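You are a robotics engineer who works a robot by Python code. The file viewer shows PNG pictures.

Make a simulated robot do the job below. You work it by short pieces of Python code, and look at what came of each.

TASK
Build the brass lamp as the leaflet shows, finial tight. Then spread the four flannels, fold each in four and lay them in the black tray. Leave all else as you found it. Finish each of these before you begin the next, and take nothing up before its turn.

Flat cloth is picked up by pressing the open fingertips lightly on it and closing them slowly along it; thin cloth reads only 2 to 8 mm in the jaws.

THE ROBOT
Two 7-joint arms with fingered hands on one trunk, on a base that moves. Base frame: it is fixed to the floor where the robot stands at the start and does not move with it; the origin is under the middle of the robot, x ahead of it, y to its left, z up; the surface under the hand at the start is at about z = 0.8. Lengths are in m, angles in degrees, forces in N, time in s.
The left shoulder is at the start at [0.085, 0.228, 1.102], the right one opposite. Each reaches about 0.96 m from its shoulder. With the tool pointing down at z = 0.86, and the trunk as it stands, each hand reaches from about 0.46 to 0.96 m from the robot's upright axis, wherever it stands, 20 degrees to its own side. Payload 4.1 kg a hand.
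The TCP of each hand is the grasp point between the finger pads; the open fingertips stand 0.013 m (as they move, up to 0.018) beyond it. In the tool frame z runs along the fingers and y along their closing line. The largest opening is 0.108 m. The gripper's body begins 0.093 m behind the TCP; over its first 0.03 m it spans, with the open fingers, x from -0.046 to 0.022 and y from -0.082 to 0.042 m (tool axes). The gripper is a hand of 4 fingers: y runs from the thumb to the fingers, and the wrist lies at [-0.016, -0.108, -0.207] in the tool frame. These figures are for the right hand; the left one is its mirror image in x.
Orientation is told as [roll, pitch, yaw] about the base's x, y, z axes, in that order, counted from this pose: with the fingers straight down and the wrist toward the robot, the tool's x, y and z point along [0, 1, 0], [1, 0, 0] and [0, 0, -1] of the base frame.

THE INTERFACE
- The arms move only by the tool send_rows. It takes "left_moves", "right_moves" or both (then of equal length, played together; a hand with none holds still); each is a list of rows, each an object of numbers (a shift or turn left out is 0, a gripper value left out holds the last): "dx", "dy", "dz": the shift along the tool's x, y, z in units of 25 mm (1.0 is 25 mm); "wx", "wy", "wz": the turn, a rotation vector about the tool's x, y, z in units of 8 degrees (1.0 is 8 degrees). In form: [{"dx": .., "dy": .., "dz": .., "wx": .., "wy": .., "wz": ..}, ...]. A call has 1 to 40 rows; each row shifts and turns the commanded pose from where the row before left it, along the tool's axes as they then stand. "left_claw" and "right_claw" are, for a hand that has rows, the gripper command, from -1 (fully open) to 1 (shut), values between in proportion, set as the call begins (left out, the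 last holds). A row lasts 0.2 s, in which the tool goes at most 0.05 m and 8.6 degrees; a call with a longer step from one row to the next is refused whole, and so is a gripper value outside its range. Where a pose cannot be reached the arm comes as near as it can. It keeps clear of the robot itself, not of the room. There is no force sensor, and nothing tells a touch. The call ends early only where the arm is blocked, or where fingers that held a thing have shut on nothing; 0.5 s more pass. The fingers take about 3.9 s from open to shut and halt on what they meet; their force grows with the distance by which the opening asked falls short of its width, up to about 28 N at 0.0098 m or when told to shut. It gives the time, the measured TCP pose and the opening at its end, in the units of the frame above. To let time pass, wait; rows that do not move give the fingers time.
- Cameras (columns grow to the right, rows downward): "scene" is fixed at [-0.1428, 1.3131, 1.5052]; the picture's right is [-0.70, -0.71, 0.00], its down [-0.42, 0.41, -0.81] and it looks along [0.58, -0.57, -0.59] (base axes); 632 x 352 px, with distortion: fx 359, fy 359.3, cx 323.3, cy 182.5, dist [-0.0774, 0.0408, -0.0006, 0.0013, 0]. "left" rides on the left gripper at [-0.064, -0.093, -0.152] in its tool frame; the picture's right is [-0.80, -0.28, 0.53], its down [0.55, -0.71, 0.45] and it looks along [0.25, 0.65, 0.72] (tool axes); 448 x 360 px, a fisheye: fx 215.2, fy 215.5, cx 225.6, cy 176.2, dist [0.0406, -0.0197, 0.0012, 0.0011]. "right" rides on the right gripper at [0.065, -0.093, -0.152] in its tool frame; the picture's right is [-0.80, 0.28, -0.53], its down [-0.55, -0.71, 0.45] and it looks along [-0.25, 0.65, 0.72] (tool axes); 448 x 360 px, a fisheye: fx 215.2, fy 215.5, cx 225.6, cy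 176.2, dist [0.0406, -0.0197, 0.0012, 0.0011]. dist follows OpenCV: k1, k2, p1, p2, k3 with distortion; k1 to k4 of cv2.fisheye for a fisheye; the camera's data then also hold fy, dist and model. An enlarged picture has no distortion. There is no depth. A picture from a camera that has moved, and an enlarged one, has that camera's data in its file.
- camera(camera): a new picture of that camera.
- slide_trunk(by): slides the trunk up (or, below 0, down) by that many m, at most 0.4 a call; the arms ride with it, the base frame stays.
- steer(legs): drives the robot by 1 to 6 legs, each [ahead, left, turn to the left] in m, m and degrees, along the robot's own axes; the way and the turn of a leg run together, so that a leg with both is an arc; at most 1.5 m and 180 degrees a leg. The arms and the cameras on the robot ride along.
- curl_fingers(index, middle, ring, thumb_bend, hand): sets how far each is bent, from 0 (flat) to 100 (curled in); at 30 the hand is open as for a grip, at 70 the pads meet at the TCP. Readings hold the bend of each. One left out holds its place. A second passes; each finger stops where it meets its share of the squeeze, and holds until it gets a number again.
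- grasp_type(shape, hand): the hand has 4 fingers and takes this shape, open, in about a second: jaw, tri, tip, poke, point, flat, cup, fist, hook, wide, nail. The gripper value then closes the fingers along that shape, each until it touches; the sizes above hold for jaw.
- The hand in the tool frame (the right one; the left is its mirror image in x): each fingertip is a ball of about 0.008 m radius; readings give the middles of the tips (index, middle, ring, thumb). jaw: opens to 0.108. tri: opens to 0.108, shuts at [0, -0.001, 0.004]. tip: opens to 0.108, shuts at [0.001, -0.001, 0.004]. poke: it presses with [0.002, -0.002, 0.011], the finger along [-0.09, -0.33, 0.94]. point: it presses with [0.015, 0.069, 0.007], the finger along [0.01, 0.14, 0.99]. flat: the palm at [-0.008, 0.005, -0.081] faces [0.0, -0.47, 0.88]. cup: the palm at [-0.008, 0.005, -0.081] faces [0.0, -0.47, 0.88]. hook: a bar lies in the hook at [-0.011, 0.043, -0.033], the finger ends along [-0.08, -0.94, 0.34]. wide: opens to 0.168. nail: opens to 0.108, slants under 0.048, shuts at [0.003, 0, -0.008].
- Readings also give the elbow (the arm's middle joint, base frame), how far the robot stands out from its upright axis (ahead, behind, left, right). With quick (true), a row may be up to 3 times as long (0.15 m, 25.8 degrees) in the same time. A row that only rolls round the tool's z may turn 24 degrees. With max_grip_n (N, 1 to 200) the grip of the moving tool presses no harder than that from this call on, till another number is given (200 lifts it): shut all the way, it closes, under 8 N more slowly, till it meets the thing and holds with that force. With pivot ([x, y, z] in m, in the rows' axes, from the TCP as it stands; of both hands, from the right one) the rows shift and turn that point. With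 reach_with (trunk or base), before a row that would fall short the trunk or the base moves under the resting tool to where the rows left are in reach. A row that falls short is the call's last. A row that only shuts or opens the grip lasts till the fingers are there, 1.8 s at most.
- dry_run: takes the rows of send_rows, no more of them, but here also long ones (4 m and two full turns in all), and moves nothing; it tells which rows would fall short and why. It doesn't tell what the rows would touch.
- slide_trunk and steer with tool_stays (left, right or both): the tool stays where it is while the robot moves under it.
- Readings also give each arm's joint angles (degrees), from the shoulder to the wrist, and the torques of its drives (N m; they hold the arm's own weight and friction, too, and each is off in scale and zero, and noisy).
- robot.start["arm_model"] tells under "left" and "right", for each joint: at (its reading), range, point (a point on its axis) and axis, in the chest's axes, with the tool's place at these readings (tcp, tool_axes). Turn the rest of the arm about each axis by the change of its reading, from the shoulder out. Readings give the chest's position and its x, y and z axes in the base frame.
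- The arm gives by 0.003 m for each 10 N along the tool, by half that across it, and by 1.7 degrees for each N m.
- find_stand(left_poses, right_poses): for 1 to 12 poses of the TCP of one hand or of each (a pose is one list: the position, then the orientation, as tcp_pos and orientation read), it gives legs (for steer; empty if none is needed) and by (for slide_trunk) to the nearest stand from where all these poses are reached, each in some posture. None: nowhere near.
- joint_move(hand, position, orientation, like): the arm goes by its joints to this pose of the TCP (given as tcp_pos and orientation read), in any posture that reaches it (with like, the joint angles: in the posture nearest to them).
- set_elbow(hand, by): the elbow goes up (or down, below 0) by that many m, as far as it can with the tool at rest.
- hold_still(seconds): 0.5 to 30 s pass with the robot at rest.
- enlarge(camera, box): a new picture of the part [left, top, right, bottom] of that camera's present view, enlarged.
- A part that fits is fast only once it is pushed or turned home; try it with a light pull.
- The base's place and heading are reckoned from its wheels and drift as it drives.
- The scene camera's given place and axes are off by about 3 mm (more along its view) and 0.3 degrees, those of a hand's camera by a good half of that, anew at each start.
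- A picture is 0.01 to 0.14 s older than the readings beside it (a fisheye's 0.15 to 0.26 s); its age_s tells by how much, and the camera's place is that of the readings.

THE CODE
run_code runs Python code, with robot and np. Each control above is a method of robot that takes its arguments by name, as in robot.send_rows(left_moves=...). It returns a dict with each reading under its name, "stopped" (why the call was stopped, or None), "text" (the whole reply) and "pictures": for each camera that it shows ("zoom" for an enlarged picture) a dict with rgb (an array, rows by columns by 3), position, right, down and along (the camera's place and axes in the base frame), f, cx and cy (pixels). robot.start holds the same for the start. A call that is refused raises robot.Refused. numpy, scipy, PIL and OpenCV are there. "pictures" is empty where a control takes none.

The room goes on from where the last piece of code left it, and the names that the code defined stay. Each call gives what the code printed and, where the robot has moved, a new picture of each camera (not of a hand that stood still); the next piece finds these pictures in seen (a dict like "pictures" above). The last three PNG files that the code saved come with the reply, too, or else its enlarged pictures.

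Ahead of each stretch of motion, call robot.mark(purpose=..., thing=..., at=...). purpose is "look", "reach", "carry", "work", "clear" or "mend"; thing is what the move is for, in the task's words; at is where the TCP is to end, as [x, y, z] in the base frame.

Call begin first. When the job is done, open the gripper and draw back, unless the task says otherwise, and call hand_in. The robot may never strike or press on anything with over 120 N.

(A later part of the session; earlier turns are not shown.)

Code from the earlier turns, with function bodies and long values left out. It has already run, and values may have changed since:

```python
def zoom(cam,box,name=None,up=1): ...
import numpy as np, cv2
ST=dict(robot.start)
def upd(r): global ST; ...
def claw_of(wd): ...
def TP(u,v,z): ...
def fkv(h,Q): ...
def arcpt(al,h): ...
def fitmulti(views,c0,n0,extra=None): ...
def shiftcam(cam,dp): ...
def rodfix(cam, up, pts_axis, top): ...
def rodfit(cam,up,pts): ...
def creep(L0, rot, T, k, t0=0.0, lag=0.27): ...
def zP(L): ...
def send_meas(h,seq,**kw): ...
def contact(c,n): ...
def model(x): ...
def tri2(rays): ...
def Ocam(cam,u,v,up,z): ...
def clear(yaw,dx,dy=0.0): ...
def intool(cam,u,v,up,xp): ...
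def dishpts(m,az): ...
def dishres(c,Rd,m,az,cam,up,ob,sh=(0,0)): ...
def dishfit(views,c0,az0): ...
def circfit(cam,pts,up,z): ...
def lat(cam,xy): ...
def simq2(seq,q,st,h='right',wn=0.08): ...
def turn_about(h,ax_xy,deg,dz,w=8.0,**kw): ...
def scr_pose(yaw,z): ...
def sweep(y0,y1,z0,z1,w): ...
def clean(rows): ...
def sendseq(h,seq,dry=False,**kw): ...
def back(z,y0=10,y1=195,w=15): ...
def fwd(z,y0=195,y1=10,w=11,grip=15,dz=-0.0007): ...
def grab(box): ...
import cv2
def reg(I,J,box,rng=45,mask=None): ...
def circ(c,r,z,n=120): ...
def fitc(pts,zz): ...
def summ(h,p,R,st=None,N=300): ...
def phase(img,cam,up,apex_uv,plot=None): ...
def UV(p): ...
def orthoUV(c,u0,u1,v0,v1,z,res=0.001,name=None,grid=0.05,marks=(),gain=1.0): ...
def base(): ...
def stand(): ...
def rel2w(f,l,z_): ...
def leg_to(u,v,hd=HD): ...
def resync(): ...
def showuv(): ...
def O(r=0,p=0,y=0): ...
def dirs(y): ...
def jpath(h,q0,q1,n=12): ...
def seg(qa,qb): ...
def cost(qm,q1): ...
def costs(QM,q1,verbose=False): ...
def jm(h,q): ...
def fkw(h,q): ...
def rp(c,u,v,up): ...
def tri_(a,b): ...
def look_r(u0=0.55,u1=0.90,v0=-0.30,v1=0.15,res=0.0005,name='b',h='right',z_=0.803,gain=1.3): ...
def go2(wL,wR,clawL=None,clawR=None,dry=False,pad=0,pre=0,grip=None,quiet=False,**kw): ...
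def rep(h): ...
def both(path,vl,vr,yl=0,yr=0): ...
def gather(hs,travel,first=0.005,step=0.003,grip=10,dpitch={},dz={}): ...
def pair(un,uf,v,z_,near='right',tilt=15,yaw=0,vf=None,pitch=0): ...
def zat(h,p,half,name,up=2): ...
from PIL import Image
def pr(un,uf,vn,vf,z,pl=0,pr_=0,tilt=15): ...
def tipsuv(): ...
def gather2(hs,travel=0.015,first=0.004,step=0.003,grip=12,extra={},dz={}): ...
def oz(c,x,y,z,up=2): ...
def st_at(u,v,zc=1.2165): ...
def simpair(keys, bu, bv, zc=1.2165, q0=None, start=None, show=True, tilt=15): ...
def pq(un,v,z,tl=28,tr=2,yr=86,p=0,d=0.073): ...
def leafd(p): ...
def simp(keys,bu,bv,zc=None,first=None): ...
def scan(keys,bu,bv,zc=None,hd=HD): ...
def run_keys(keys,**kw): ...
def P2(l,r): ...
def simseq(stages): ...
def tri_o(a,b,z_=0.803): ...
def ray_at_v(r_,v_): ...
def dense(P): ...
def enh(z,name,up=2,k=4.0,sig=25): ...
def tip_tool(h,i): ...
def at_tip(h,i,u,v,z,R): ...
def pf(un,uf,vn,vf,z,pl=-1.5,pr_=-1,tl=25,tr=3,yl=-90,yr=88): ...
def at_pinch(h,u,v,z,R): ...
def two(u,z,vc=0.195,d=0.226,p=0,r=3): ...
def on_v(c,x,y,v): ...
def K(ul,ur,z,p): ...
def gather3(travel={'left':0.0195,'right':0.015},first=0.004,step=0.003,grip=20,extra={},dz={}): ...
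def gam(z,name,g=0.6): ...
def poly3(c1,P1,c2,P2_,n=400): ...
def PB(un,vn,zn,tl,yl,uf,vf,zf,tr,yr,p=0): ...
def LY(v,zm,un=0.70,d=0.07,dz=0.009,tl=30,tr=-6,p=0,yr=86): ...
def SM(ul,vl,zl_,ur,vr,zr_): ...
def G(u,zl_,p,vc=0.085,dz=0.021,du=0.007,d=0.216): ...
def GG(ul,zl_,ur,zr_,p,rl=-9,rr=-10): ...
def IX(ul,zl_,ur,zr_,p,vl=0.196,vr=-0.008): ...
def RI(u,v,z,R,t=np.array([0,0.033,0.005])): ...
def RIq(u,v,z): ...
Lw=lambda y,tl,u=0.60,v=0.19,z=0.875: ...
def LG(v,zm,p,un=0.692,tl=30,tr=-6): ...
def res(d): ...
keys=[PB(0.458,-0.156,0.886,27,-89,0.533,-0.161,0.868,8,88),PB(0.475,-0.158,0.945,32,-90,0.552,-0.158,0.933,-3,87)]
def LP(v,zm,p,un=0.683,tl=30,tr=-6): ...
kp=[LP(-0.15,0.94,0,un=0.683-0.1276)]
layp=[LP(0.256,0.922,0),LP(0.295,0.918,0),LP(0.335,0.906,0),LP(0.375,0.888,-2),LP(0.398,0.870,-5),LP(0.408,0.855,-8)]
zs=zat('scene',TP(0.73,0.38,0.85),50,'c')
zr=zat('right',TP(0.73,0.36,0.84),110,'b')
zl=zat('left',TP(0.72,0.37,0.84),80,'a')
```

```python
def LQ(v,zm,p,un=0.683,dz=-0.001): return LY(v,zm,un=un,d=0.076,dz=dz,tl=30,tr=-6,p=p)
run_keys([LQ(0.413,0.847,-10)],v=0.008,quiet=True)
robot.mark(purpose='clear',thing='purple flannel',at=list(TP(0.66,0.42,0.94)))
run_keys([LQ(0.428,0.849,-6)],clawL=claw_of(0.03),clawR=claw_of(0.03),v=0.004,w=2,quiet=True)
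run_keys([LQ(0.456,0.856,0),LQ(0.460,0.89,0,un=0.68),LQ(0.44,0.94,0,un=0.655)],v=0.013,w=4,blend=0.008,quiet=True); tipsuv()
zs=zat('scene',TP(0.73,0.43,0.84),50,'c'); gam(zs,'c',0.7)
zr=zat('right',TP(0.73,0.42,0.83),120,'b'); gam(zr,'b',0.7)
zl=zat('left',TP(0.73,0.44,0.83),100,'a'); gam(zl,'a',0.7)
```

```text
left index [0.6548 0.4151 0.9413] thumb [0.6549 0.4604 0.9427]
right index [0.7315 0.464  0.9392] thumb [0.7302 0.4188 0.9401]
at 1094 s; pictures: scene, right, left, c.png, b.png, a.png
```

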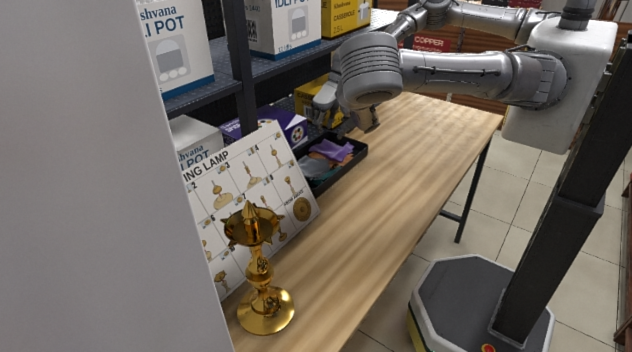

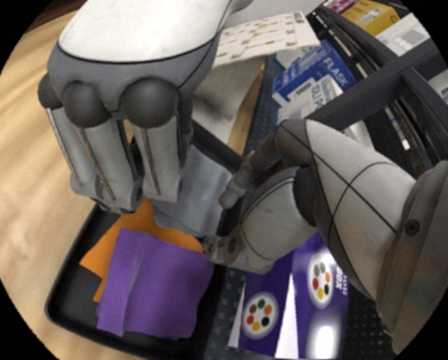

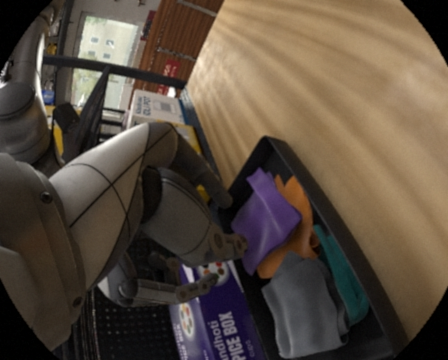

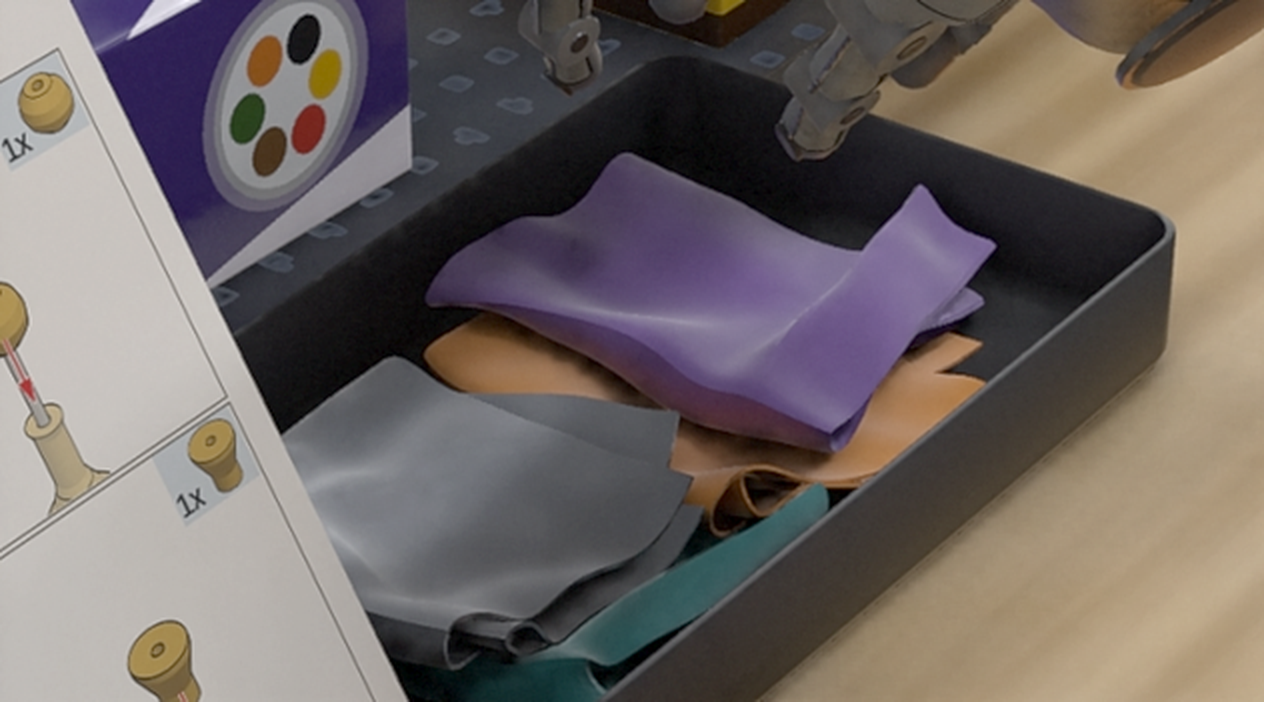

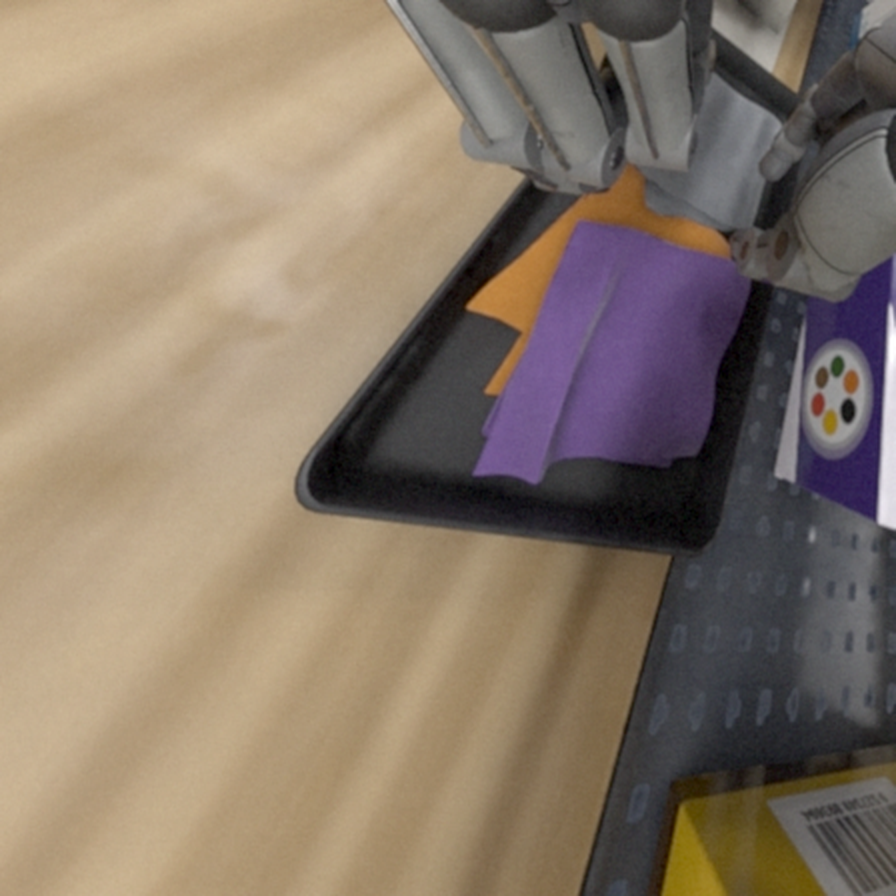

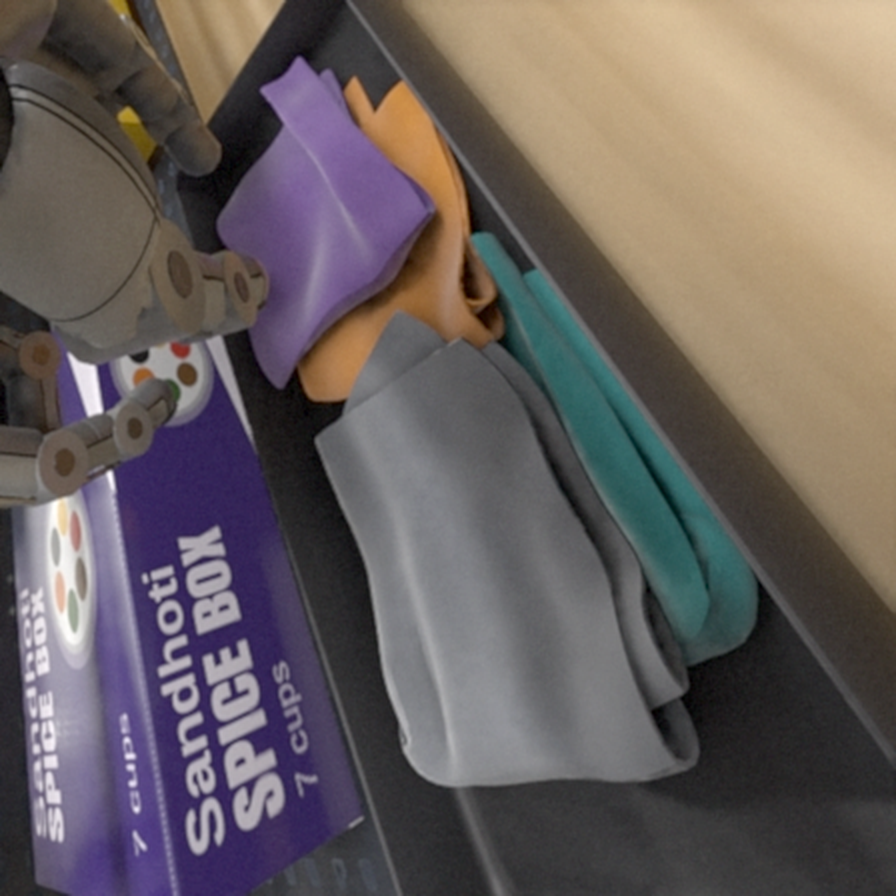

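```python
for n,a,b in [('pleat tip',(260,90),(537,483)),('crease end',(300,56),(473,473)),('centre corner',(435,210),(579,222)),('far hem',(216,225),(700,455))]:
    print(n,tri_(rp(zl,*a,2),rp(zr,*b,2)))
print('far fold corner',oz(zl,281,388,0.84),'rim',oz(zr,300,497,0.84),oz(zr,705,550,0.84))
end=[((TP(0.555,0.42,0.99),O(20,0,-70)),(TP(0.60,0.22,0.99),O(0,0,65)))]
simseq([(0.0801,0.2273,end)]); run_keys(end,dry=True,v=0.04)
```

```text
pleat tip (array([0.7165, 0.3088, 0.833 ]), np.float64(0.2))
crease end (array([0.6899, 0.3056, 0.8193]), np.float64(0.0))
centre corner (array([0.6694, 0.4264, 0.82  ]), np.float64(1.1))
far hem (array([0.8117, 0.3335, 0.8211]), np.float64(3.6))
far fold corner [0.7852 0.4492 0.84  ] rim [0.6363 0.2958 0.84  ] [0.8159 0.2965 0.84  ]
base 0.0801 0.2273
   left [0.555 0.42  0.99 ] e 0.060 m 1 q [  79.   86. -103.  143.   30.  -36.   32.] el [0.34 0.8  1.3 ] wr [0.49 0.52 1.19]
   right [0.6  0.22 0.99] e 0.000 m 14 q [ 79.  53. -84. 130.  59. -47.  40.] el [ 0.5  -0.22  1.24] wr [0.57 0.12 1.2 ]
8 rows: every row is in reach
at 1094 s; pictures: scene
```

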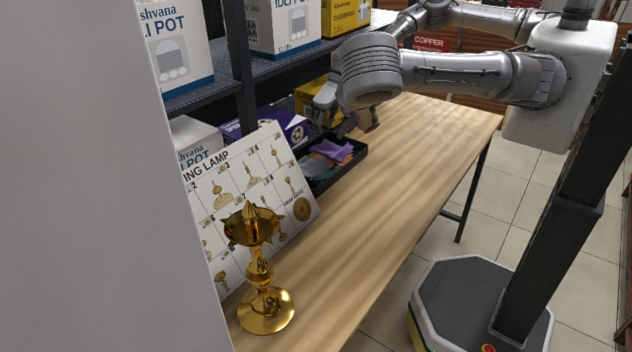

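```python
robot.mark(purpose='clear',thing='black tray',at=list(TP(0.48,0.44,0.97)))
run_keys([((TP(0.64,0.44,0.972),O(24,0,-85)),(TP(0.70,0.30,0.975),O(-3,0,78)))],clawL=-1,clawR=-1,v=0.014,w=3,quiet=True)
upd(robot.steer(legs=[leg_to(-0.08,0.2273)])); resync(); showuv()
zs=zoom('scene',[170,100,400,345],'a',2)
zs2=zat('scene',TP(0.73,0.45,0.83),45,'b'); gam(zs2,'b',0.7)
zr=zat('right',TP(0.73,0.45,0.83),70,'c'); gam(zr,'c',0.7)
```

```text
t 1099.5 base [-0.0767  0.2308] 10.9 chest z 1.2216
  left [0.4753 0.4416 0.9742] [ 24.1   0.1 -85. ] w 0.1009 q [  98   80 -126  131   35  -11   16] el [0.21 0.77 1.35]
  right [0.5358 0.302  0.9765] [-3.1  0.  78.1] w 0.1014 q [ 109   34 -116  105   94  -13   12] el [ 0.37 -0.05  1.38]
at 1104 s; pictures: scene, right, left, a.png, b.png, c.png
```

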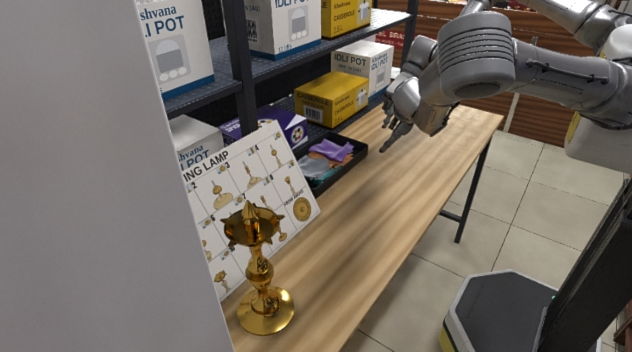

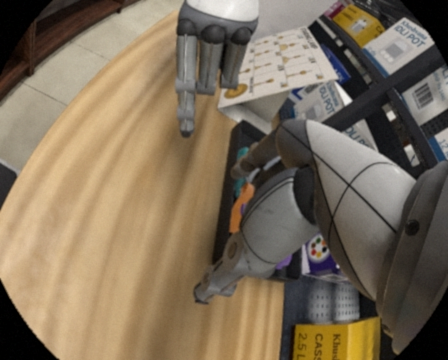

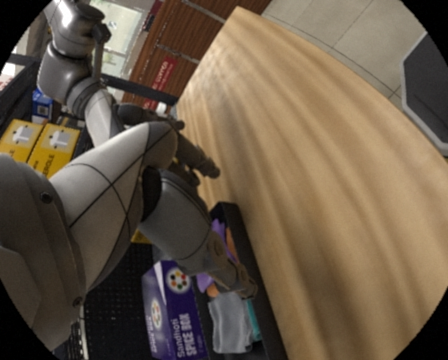

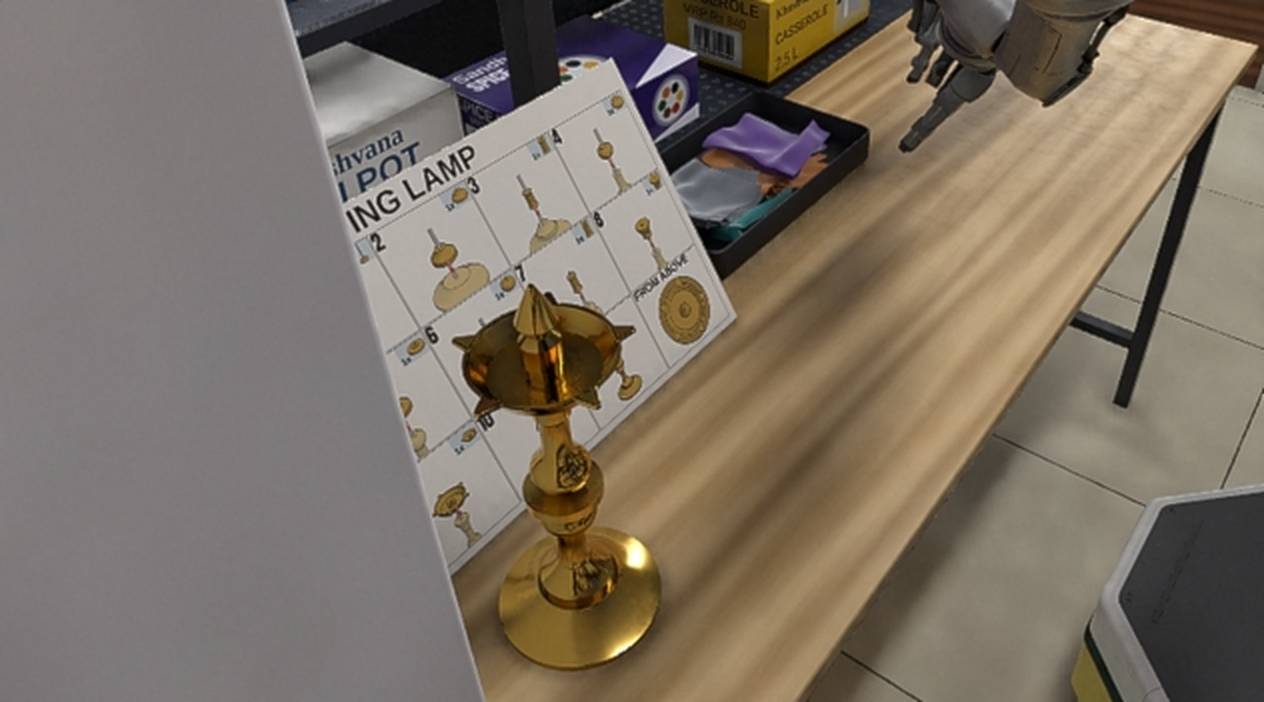

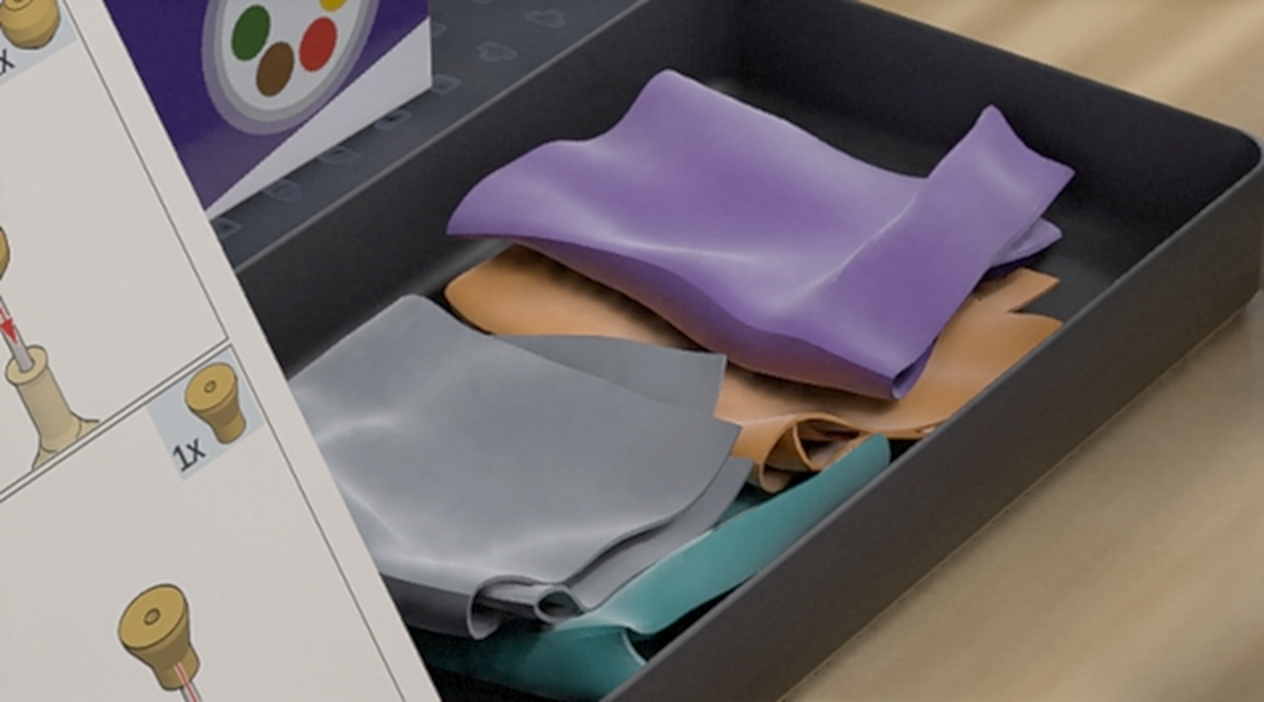

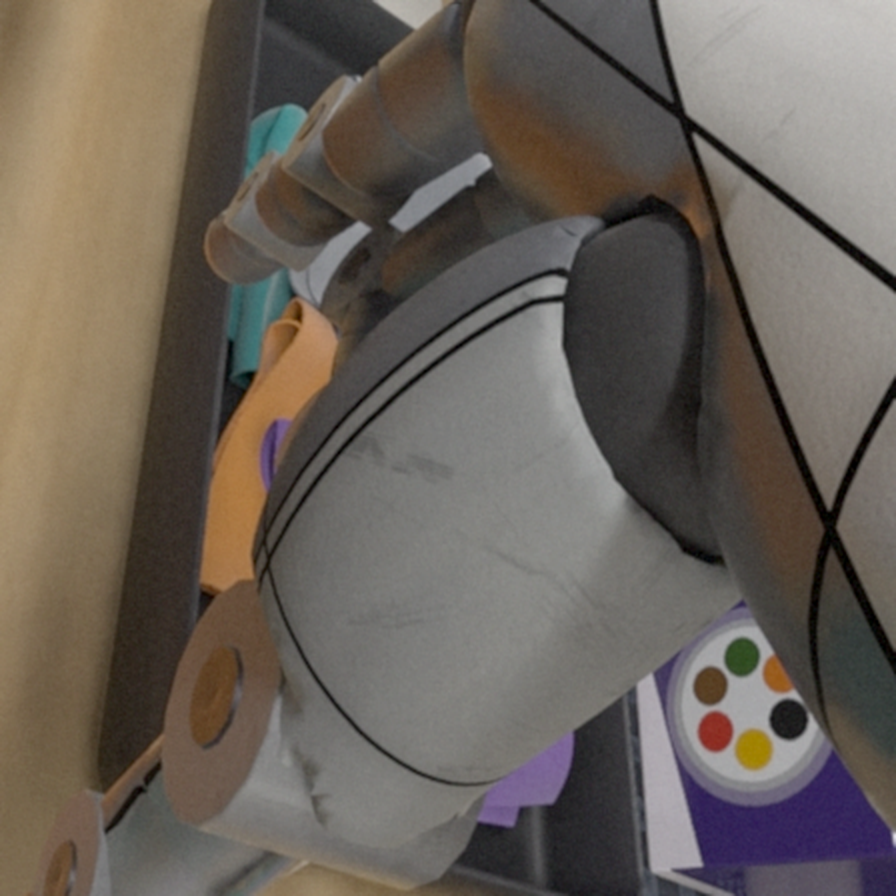

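```python
a=robot.start['pictures']['scene']['rgb']; b=robot.camera(camera='scene')['pictures']['scene']['rgb']
up=lambda x: np.array(Image.fromarray(x[:,150:520]).resize((370*2,352*2),Image.LANCZOS))
Image.fromarray(np.hstack([up(a),up(b)])).save('a.png')
g=lambda x: cv2.cvtColor(up(x),cv2.COLOR_RGB2GRAY)
Image.fromarray(np.dstack([g(a),g(b),g(b)])).save('b.png')
```

```text
at 1106 s; pictures: a.png, b.png
```

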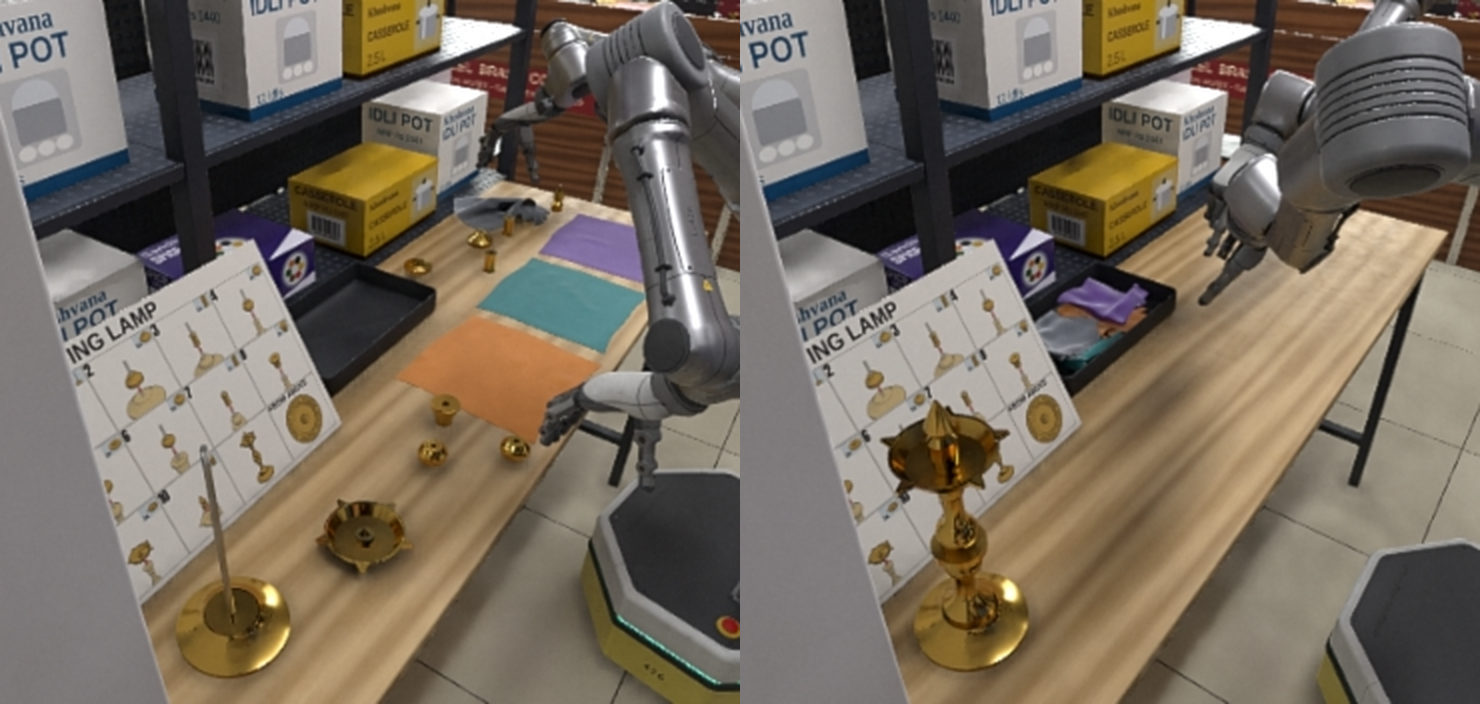

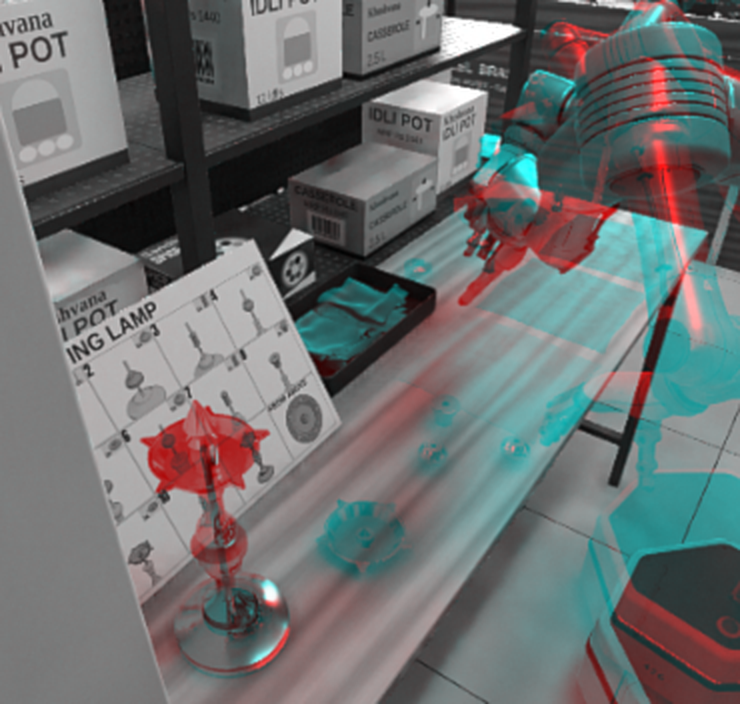

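Request:
hand_in()

```text
Handed in.
```

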